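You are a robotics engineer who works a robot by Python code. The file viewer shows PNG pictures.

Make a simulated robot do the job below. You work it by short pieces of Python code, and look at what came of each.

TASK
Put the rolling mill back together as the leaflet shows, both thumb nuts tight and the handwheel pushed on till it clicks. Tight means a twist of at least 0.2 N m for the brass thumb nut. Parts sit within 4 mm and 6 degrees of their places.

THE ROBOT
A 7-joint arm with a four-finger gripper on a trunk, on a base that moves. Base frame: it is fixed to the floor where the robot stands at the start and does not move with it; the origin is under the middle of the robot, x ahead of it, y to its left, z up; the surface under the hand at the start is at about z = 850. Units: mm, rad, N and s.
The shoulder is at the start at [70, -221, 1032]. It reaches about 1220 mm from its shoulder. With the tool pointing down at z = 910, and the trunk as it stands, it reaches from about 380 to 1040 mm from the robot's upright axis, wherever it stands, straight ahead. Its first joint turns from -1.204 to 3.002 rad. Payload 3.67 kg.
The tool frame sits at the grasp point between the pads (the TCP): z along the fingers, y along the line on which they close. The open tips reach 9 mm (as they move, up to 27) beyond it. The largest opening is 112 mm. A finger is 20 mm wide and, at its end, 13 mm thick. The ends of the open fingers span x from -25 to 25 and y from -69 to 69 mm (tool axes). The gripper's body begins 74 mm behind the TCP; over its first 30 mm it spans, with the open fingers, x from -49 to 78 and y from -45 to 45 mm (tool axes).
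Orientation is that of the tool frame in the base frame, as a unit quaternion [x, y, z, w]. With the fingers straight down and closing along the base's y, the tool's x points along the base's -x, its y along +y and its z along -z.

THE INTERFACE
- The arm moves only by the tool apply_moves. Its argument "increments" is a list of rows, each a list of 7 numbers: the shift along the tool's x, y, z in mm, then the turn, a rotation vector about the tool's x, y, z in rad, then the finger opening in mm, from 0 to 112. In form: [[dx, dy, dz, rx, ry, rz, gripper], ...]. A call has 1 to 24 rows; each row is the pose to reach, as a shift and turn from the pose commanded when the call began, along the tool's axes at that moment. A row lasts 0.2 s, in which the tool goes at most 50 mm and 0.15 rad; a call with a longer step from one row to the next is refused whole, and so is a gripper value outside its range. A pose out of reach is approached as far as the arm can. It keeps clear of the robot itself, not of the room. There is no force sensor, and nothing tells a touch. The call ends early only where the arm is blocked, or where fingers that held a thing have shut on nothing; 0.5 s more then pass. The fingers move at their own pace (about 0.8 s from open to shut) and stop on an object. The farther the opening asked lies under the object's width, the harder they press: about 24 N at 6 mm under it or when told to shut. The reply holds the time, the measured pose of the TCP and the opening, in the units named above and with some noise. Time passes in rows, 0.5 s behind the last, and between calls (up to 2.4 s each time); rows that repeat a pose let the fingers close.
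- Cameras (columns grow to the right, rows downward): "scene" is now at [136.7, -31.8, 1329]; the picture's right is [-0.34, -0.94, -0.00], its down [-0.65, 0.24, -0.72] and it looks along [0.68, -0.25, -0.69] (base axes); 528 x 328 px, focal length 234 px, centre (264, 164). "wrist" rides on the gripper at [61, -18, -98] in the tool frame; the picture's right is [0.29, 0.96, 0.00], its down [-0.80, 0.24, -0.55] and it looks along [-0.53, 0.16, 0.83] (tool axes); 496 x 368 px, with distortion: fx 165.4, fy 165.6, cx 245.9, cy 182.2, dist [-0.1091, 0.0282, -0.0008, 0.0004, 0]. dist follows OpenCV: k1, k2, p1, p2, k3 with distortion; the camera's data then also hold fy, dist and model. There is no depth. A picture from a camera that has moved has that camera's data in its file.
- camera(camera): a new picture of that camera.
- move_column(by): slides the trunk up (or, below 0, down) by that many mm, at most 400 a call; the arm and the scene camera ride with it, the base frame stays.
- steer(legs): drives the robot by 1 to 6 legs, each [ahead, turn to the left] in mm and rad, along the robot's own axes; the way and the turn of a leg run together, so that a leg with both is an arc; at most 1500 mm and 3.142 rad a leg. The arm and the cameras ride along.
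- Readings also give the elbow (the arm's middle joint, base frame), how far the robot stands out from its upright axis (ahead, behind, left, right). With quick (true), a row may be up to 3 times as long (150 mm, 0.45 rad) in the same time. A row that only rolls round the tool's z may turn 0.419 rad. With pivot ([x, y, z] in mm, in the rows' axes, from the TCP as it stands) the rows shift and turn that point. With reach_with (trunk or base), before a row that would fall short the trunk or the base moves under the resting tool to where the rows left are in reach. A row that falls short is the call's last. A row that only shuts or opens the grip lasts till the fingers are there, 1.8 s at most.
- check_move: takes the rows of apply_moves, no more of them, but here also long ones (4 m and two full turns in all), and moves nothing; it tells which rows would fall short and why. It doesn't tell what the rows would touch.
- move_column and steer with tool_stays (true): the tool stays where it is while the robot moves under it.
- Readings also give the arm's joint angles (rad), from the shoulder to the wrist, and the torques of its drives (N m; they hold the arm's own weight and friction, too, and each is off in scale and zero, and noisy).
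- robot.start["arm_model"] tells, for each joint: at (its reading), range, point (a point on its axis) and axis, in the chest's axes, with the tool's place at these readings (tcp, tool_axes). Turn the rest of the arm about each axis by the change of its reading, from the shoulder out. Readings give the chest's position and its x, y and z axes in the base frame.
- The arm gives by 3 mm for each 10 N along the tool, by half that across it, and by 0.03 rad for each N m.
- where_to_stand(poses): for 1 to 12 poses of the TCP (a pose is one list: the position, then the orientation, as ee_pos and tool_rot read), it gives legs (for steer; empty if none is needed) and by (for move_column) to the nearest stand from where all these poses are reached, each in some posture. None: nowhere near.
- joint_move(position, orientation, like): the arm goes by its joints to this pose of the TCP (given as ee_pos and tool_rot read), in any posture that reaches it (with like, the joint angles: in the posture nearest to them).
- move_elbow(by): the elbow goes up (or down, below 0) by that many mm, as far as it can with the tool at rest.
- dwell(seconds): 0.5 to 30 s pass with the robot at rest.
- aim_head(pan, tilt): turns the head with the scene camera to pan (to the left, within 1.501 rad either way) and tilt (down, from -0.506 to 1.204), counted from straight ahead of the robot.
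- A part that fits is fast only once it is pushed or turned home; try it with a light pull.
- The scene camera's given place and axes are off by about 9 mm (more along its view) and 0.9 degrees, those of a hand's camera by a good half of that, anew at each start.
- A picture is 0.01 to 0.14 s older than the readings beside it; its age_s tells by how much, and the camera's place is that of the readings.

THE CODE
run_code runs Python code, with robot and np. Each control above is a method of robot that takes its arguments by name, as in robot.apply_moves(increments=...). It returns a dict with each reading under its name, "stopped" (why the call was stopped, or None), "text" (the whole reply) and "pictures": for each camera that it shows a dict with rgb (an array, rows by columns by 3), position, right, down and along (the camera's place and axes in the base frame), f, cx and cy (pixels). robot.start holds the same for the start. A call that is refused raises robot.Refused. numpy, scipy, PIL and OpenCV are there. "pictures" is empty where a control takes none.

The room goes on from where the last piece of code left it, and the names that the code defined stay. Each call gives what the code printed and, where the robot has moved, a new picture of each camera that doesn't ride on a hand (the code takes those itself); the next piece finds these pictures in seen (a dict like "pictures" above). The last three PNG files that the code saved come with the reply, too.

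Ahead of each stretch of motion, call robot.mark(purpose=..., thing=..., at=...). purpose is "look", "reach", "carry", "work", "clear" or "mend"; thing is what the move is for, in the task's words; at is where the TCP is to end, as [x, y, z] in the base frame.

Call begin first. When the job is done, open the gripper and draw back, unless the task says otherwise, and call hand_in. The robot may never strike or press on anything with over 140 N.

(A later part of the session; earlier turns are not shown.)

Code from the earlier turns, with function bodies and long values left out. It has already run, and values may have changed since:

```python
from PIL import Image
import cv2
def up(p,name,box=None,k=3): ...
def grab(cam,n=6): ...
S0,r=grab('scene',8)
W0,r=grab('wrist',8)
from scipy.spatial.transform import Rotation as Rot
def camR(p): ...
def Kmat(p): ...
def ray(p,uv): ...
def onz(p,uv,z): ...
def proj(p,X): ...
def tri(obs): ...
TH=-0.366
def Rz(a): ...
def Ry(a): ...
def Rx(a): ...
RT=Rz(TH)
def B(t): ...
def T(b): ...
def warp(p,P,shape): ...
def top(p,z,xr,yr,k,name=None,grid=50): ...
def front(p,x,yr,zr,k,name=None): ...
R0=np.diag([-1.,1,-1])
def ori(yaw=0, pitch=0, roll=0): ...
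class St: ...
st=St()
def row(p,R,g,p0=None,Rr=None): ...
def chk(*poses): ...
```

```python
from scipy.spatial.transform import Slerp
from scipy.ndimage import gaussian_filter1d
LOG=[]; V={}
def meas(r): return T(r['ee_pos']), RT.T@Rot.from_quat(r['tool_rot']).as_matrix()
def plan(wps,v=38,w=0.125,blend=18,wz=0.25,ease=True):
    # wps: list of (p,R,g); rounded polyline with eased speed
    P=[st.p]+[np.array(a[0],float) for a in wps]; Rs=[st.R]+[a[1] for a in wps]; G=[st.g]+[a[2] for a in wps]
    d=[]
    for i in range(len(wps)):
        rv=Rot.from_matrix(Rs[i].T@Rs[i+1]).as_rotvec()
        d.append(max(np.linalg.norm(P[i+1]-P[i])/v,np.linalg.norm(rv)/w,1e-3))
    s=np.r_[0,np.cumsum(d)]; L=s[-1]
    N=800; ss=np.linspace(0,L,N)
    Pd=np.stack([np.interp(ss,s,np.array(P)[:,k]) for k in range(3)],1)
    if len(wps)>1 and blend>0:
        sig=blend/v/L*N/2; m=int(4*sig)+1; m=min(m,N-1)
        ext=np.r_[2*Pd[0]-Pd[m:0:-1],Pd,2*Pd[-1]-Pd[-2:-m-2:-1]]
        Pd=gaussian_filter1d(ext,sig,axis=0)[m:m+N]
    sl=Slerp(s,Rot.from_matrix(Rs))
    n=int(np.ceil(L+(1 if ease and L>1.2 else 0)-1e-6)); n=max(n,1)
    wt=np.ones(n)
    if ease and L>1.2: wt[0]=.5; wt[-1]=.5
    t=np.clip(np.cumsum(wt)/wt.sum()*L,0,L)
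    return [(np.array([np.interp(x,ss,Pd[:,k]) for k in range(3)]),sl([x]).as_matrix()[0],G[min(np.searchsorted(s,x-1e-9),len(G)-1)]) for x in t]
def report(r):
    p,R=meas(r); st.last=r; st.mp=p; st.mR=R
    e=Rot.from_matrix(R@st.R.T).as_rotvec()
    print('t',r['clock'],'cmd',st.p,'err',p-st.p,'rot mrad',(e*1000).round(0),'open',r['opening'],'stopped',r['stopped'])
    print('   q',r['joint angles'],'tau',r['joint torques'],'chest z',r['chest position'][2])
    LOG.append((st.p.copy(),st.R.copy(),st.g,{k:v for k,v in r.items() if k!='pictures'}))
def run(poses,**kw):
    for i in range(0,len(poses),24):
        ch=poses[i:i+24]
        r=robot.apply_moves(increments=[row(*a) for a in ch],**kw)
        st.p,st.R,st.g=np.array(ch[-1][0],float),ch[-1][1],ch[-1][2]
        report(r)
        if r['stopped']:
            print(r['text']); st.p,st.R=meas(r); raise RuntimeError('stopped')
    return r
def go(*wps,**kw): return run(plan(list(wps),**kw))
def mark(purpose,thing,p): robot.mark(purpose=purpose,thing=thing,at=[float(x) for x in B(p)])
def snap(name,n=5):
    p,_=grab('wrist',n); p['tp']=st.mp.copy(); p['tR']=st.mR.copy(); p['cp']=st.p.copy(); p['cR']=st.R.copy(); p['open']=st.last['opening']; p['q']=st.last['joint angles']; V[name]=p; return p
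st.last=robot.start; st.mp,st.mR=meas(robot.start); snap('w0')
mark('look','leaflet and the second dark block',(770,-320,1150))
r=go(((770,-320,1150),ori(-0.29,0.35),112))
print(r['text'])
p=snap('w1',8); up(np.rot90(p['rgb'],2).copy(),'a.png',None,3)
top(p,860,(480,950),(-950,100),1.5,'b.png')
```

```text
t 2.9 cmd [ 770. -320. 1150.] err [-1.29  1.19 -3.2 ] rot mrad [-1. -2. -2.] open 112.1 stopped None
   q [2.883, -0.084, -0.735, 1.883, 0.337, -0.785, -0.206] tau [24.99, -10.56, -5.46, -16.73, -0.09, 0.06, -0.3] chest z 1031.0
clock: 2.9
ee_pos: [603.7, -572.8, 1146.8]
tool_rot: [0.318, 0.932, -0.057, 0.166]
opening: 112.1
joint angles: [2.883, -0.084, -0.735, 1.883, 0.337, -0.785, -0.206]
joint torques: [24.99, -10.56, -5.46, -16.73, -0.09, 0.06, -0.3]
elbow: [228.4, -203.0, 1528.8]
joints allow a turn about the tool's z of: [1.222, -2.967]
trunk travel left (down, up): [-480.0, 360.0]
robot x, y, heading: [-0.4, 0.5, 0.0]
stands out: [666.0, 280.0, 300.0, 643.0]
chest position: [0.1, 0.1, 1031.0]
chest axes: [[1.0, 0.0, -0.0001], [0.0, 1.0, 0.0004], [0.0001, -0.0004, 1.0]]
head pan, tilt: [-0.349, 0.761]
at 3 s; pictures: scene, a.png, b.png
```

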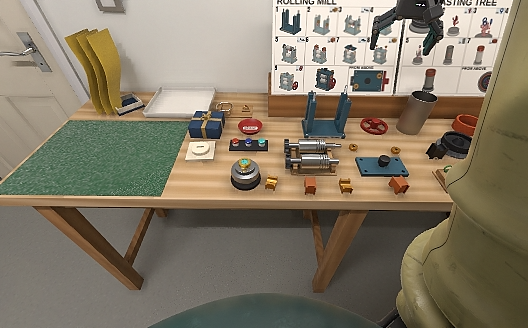

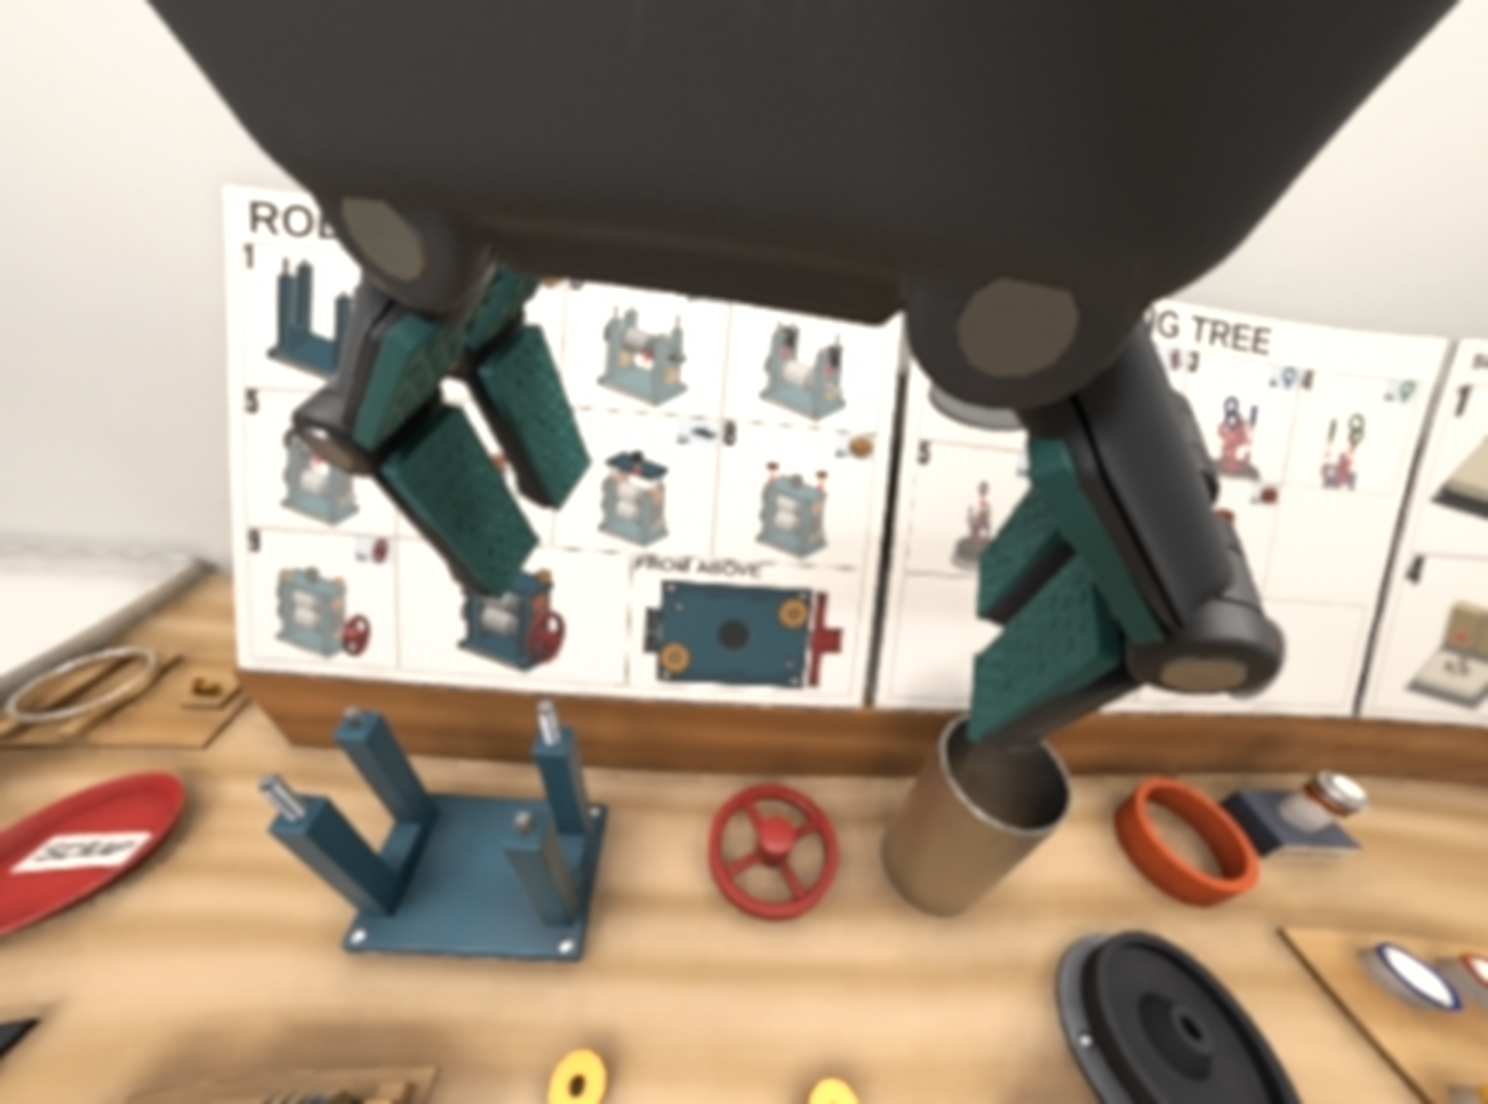

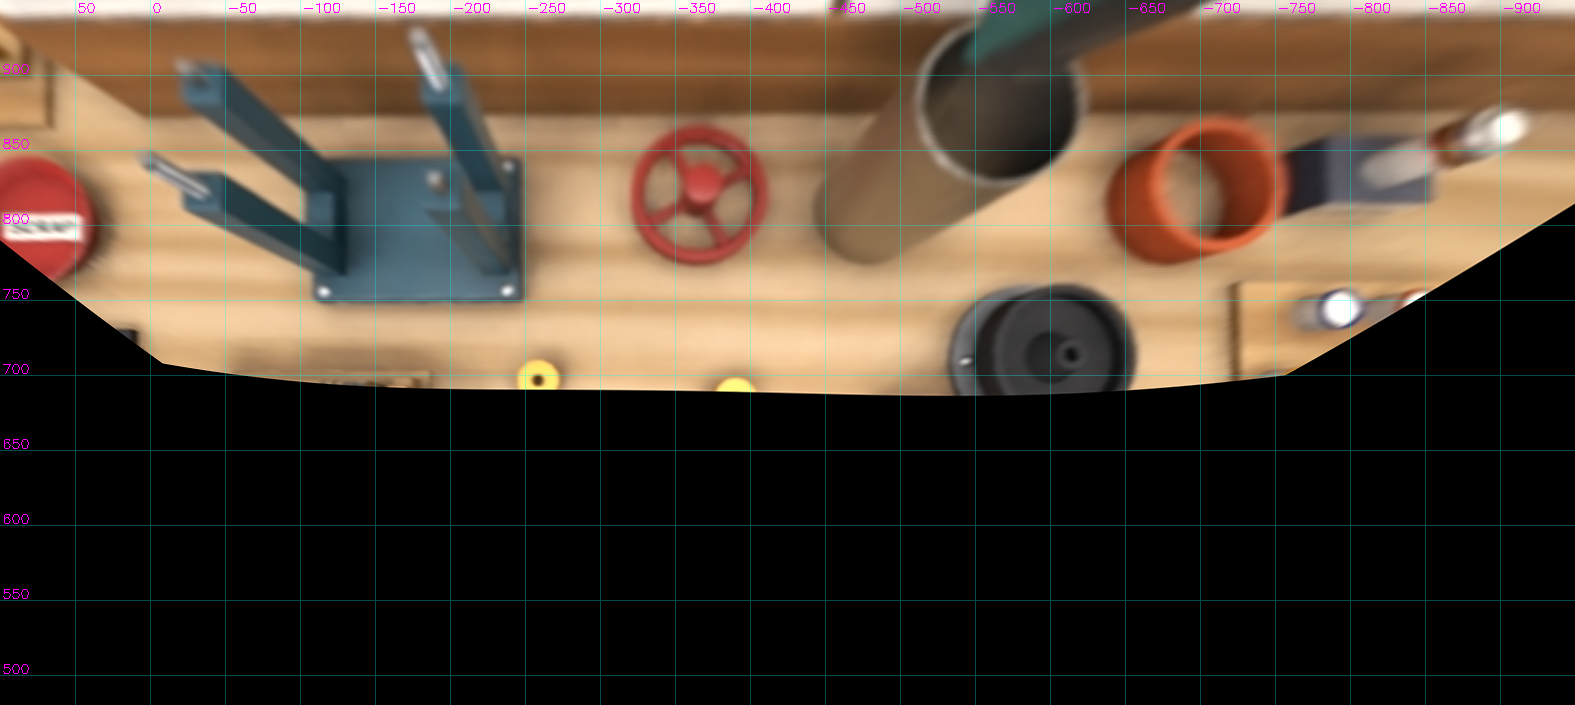

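```python
def flip(p): return np.rot90(p['rgb'],2).copy()
up(flip(V['w1']),'c.png',(140,90,300,235),8)
S1,_=grab('scene',8)
mark('reach','brass bearing block',(535,-200,880))
r=go(((540,-250,1080),ori(0,0),112))
p=snap('w2',8); up(flip(p),'a.png',None,3)
top(p,860,(450,950),(-950,100),1.5,'b.png')
```

```text
t 4.6 cmd [ 540. -250. 1080.] err [ 81.92 -25.04  25.1 ] rot mrad [ -20. -134. -107.] open 112.1 stopped None
   q [2.962, -0.243, -0.773, 2.147, 0.401, -0.934, -0.489] tau [20.21, -4.11, -5.42, -15.03, -0.37, -0.31, -0.43] chest z 1031.8
at 5 s; pictures: scene, c.png, a.png, b.png
```

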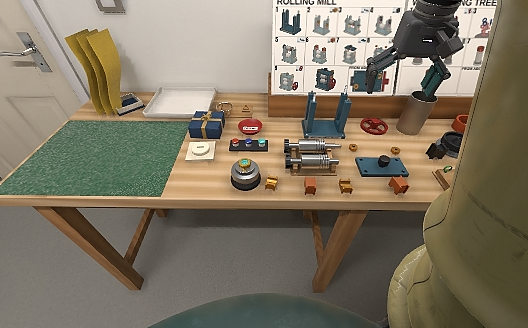

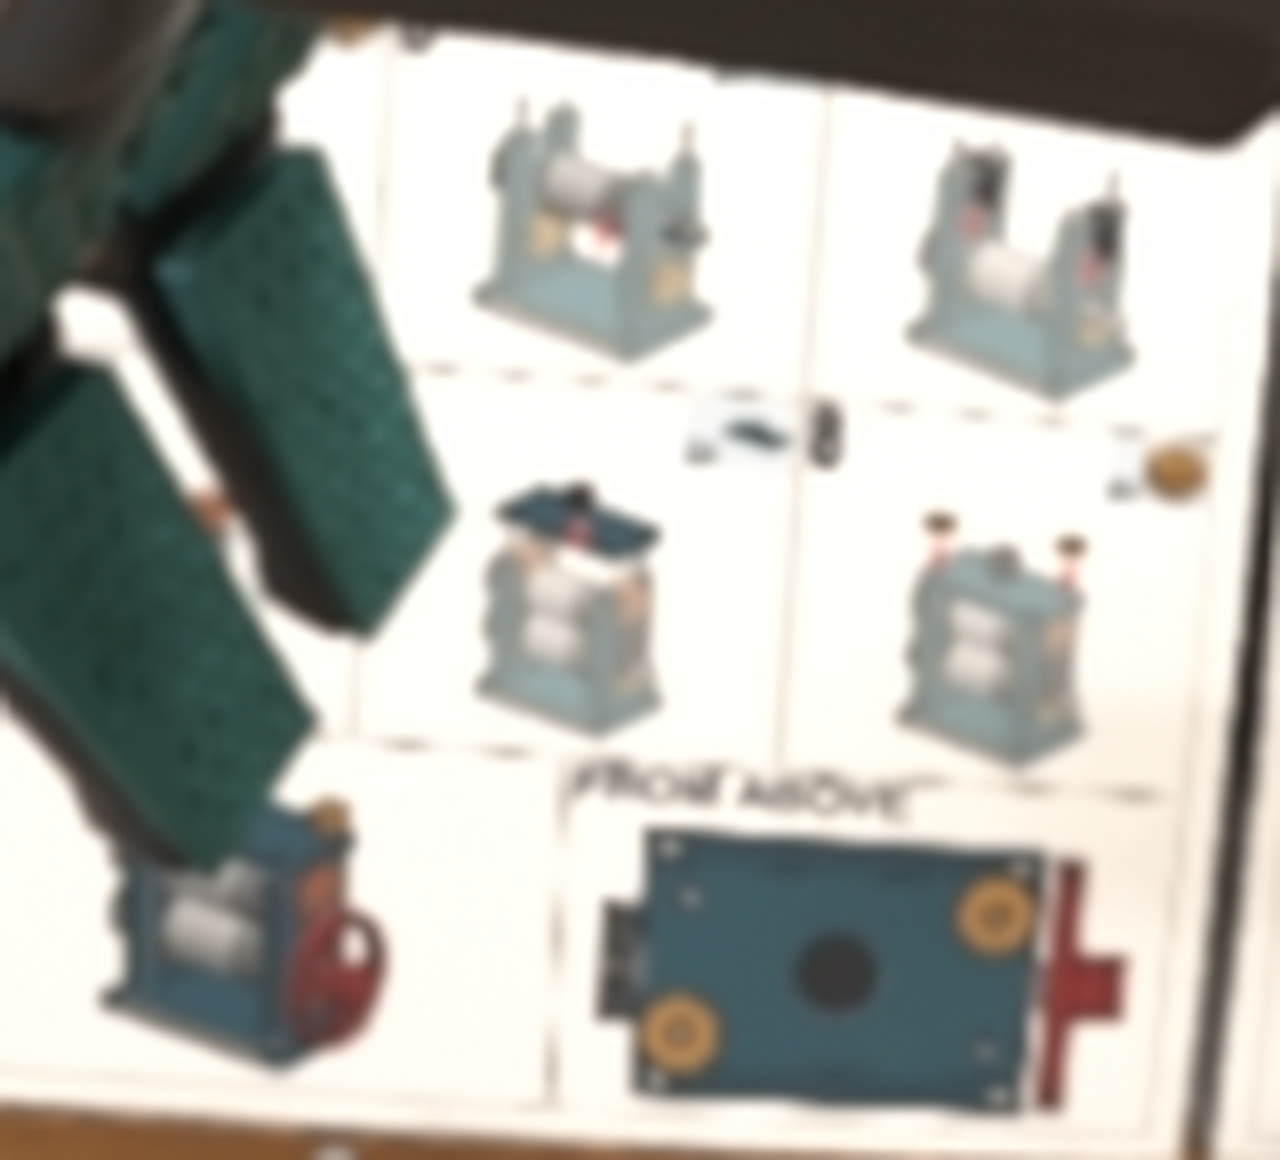

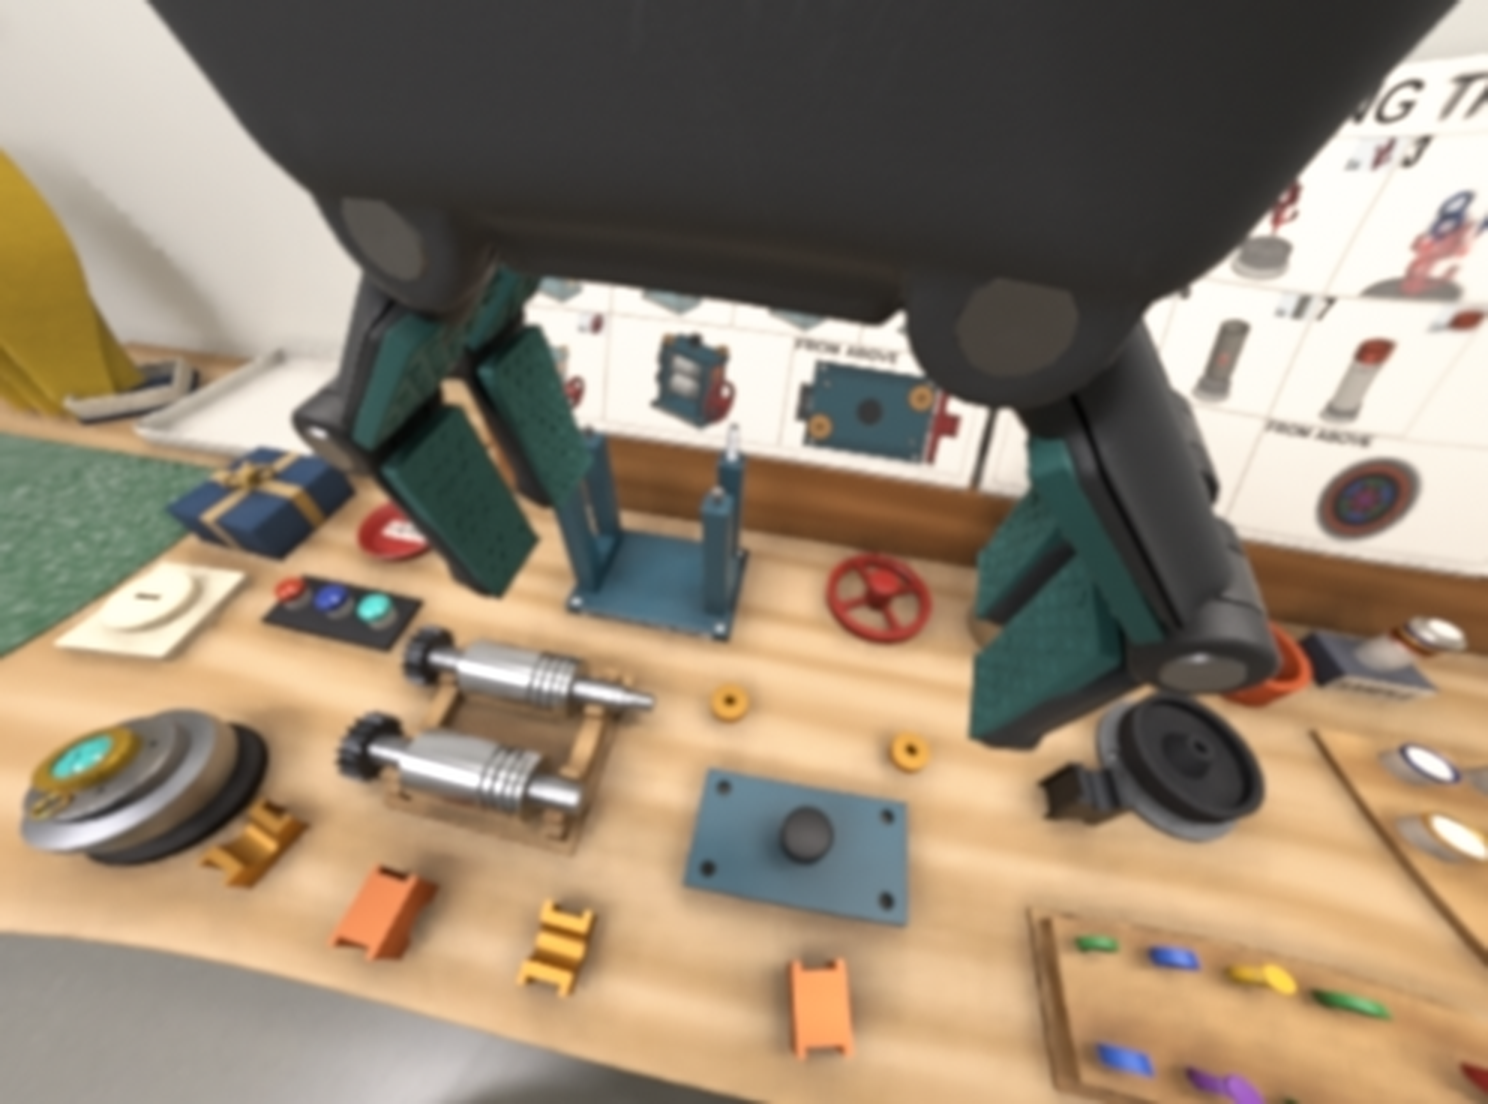

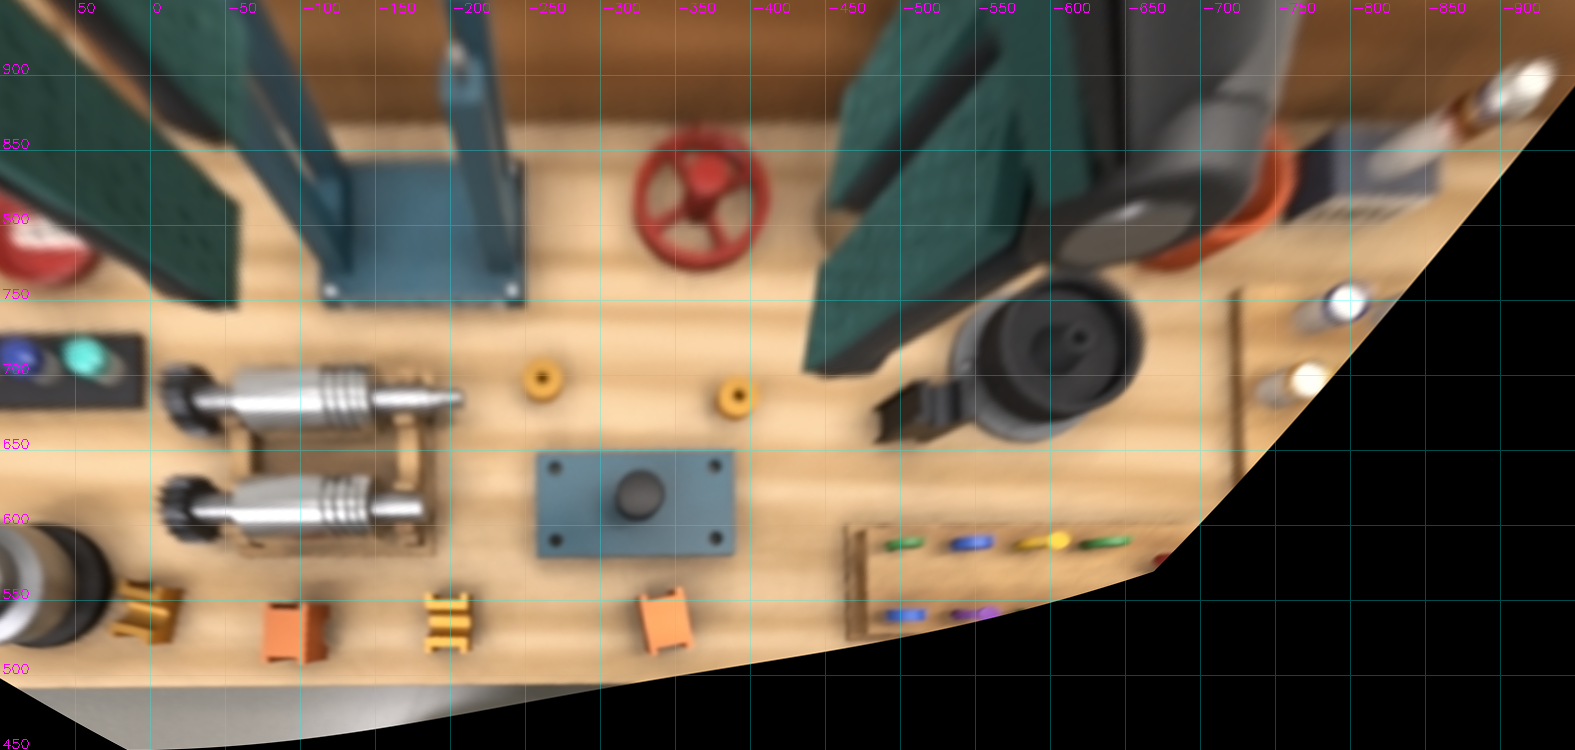

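```python
print(r['text'])
up(flip(V['w2']),'a.png',(330,220,430,295),12)
up(S0,'b.png',(80,70,290,200),7)
up(S1,'c.png',(268,0,405,100),10)
```

```text
clock: 4.6
ee_pos: [482.3, -479.4, 1105.1]
tool_rot: [0.234, 0.97, -0.022, 0.064]
opening: 112.1
joint angles: [2.962, -0.243, -0.773, 2.147, 0.401, -0.934, -0.489]
joint torques: [20.21, -4.11, -5.42, -15.03, -0.37, -0.31, -0.43]
elbow: [189.0, -120.5, 1531.2]
out of reach, approached as far as the arm can: row 6 (row 6: the arm would meet the robot's body; short by 42.0 mm and 0.07 rad)
joints allow a turn about the tool's z of: [0.0, -2.443]
trunk travel left (down, up): [-480.0, 360.0]
robot x, y, heading: [-0.4, 0.5, 0.0]
stands out: [537.0, 280.0, 300.0, 556.0]
chest position: [0.2, 0.3, 1031.8]
chest axes: [[1.0, 0.0, -0.0002], [0.0, 1.0, 0.0002], [0.0002, -0.0002, 1.0]]
head pan, tilt: [-0.349, 0.761]
at 5 s; pictures: a.png, b.png, c.png
```

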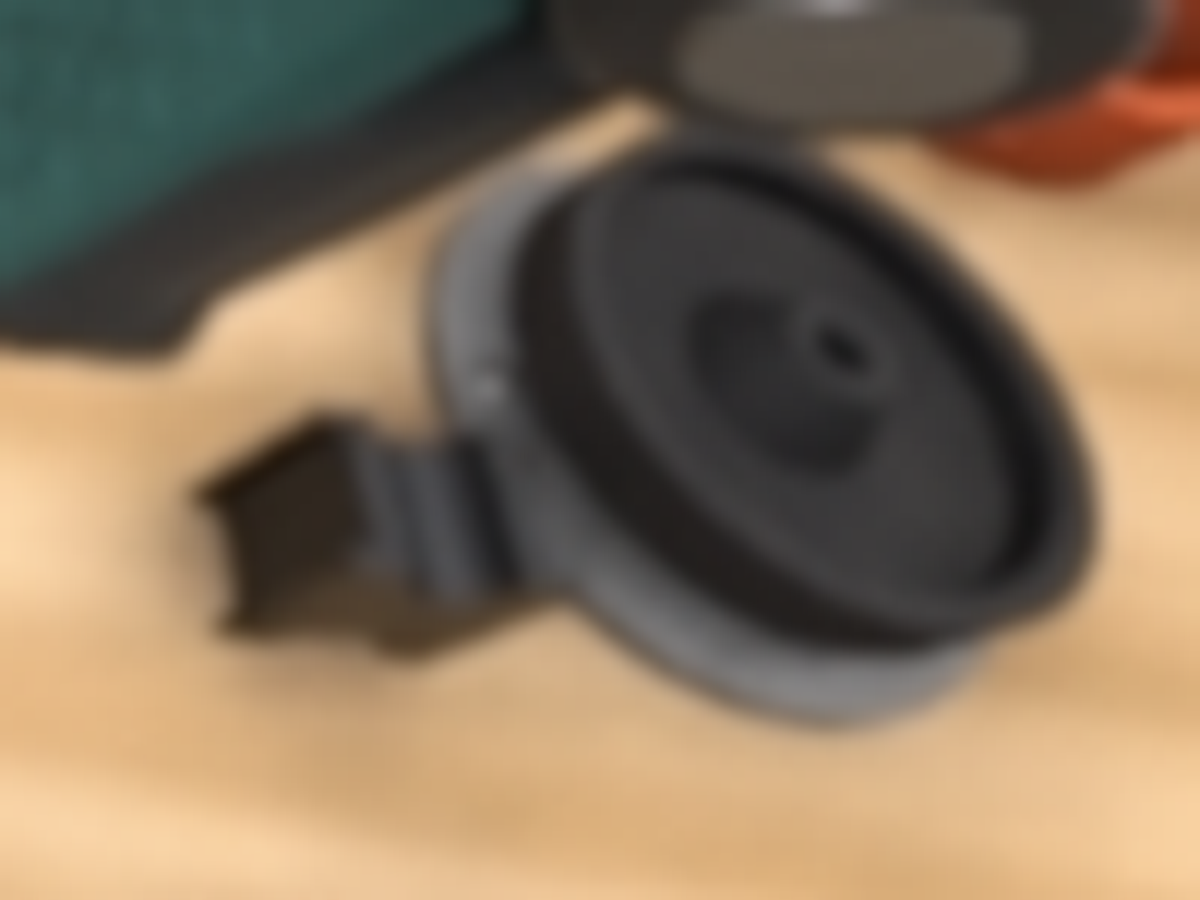

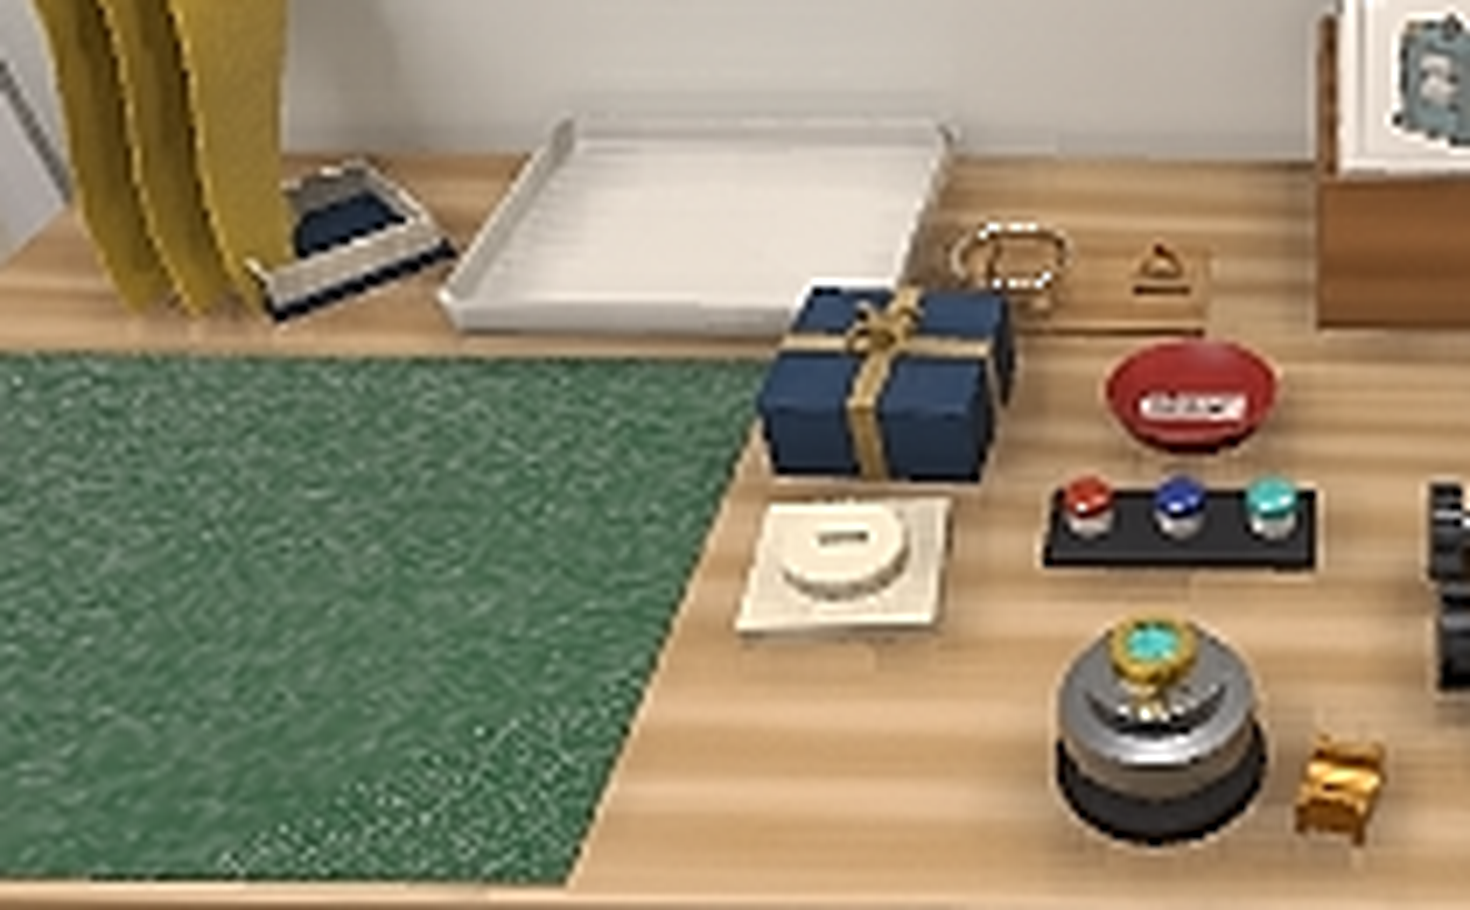

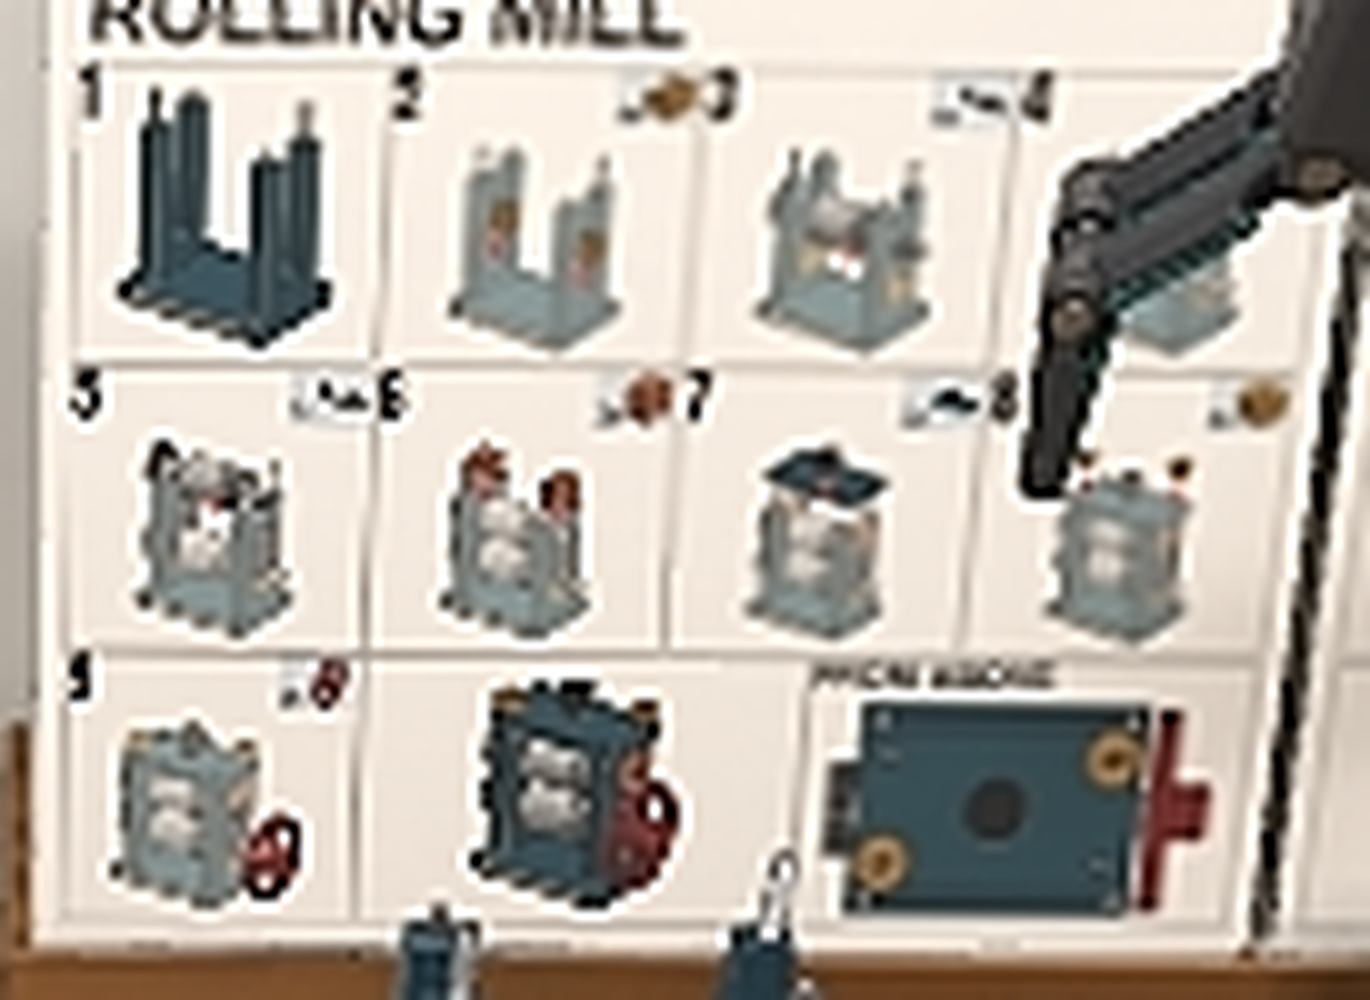

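```python
def run(poses,check=True,**kw):
    for i in range(0,len(poses),24):
        ch=poses[i:i+24]; rows=[row(*a) for a in ch]
        if check:
            t=robot.check_move(increments=rows)['text']
            if 'every row is in reach' not in t: print(t); raise RuntimeError('reach')
        r=robot.apply_moves(increments=rows,**kw)
        st.p,st.R,st.g=np.array(ch[-1][0],float),ch[-1][1],ch[-1][2]
        report(r)
        if r['stopped'] or 'out of reach' in r['text']:
            print(r['text']); st.p,st.R=meas(r); raise RuntimeError('stopped')
    return r
def sync(r): st.p,st.R=meas(r); report(r)
mark('look','second dark block',(482,-479,1105))
r=robot.steer(legs=[[0,-0.366]]); print(r['text']); sync(r)
p=snap('w3',8); up(flip(p),'a.png',None,3)
S2,_=grab('scene',8); up(S2,'c.png',None,3)
top(p,860,(450,950),(-1250,100),1.15,'b.png')
```

```text
clock: 6.2
ee_pos: [273.3, -622.7, 1107.3]
tool_rot: [0.411, 0.909, -0.033, 0.058]
opening: 112.1
joint angles: [2.962, -0.243, -0.773, 2.145, 0.401, -0.935, -0.487]
joint torques: [19.55, -4.04, -6.59, -16.18, -0.34, -0.21, -0.27]
elbow: [128.3, -183.4, 1532.9]
trunk travel left (down, up): [-481.0, 359.0]
robot x, y, heading: [-2.1, 2.1, -0.371]
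stands out: [537.0, 280.0, 300.0, 556.0]
chest position: [0.1, 0.3, 1031.8]
chest axes: [[0.9303, -0.3667, -0.0002], [0.3667, 0.9303, 0.0001], [0.0002, -0.0002, 1.0]]
head pan, tilt: [-0.349, 0.761]
t 6.2 cmd [ 478.05 -483.65 1107.3 ] err [0. 0. 0.] rot mrad [0. 0. 0.] open 112.1 stopped None
   q [2.962, -0.243, -0.773, 2.145, 0.401, -0.935, -0.487] tau [19.55, -4.04, -6.59, -16.18, -0.34, -0.21, -0.27] chest z 1031.8
at 6 s; pictures: scene, a.png, c.png, b.png
```

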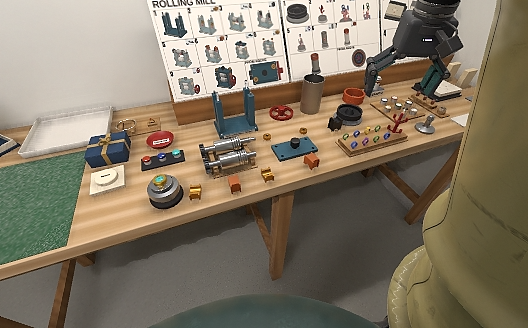

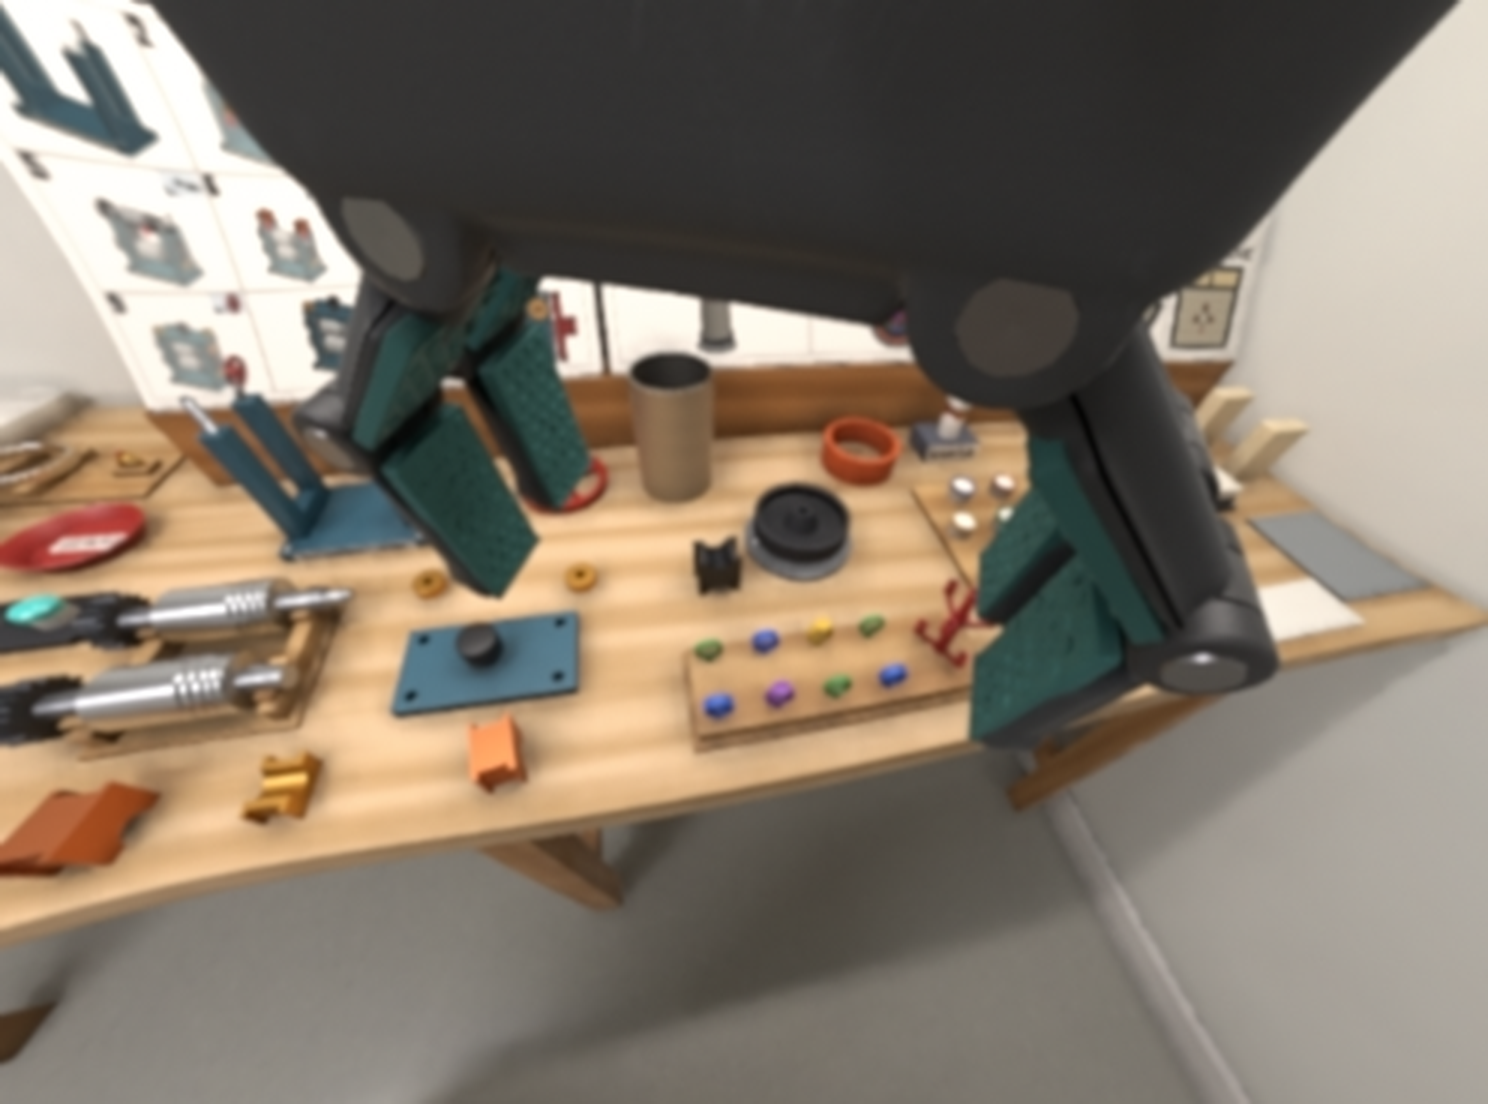

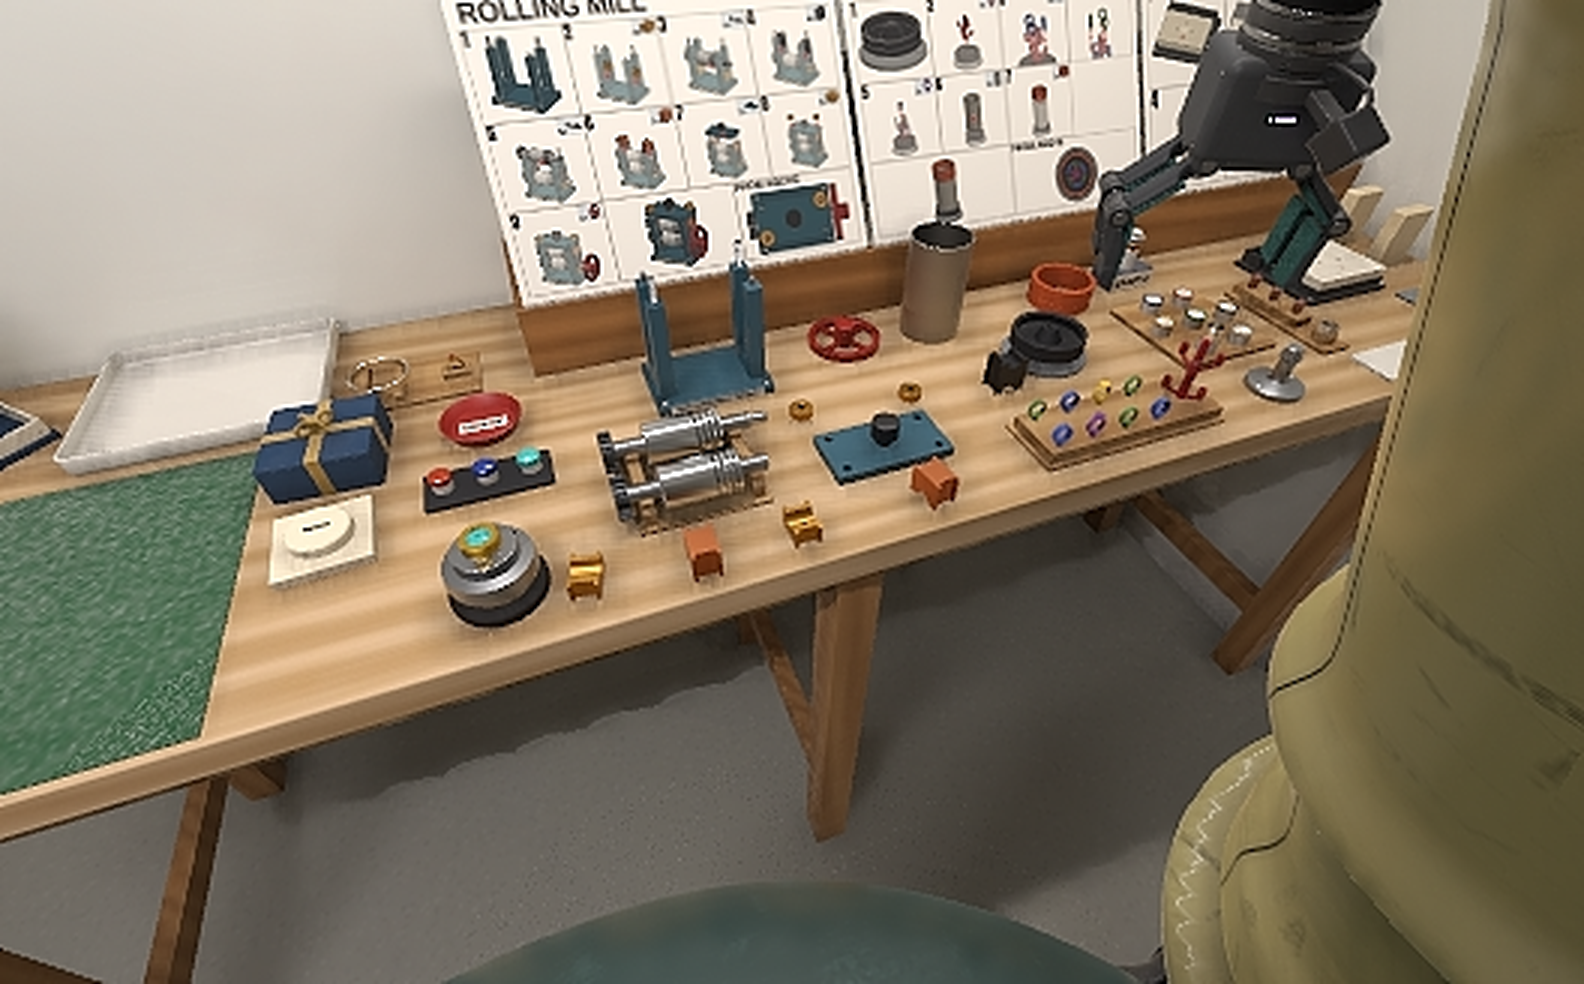

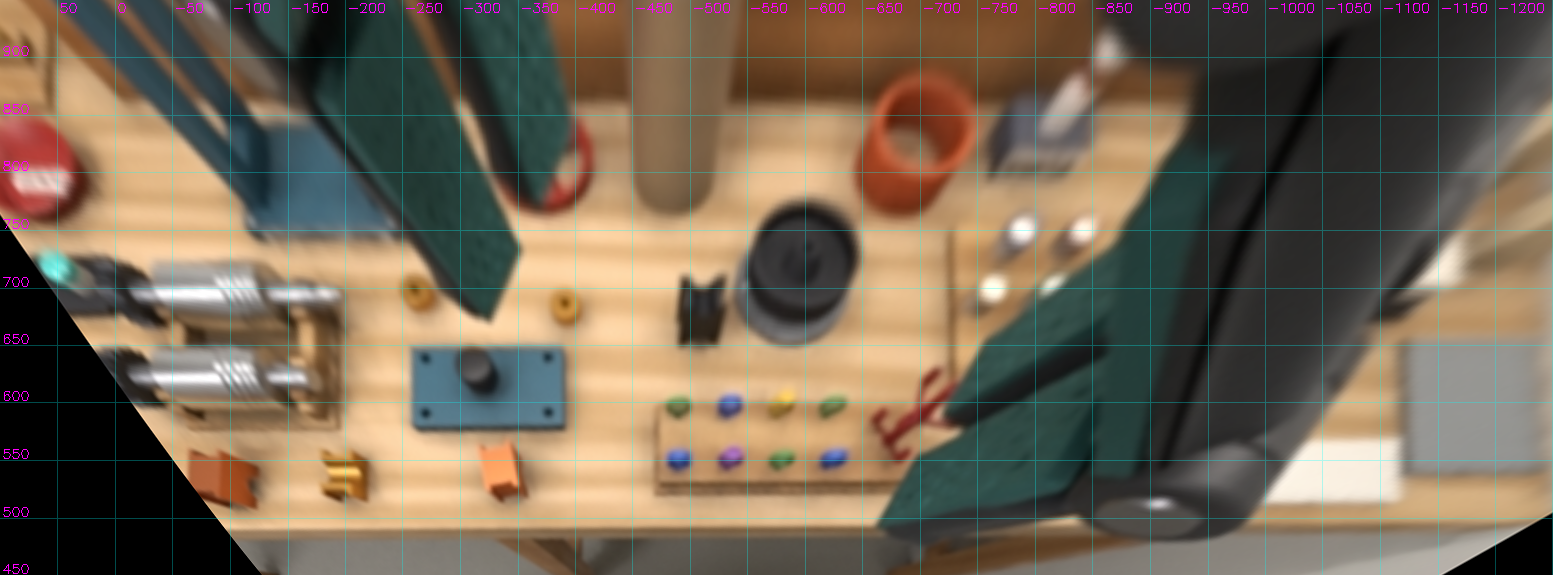

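```python
up(S2,'a.png',(360,55,490,145),11)
up(S2,'b.png',(0,90,190,220),8)
up(S2,'c.png',(215,0,295,65),16)
```

```text
at 6 s; pictures: a.png, b.png, c.png
```

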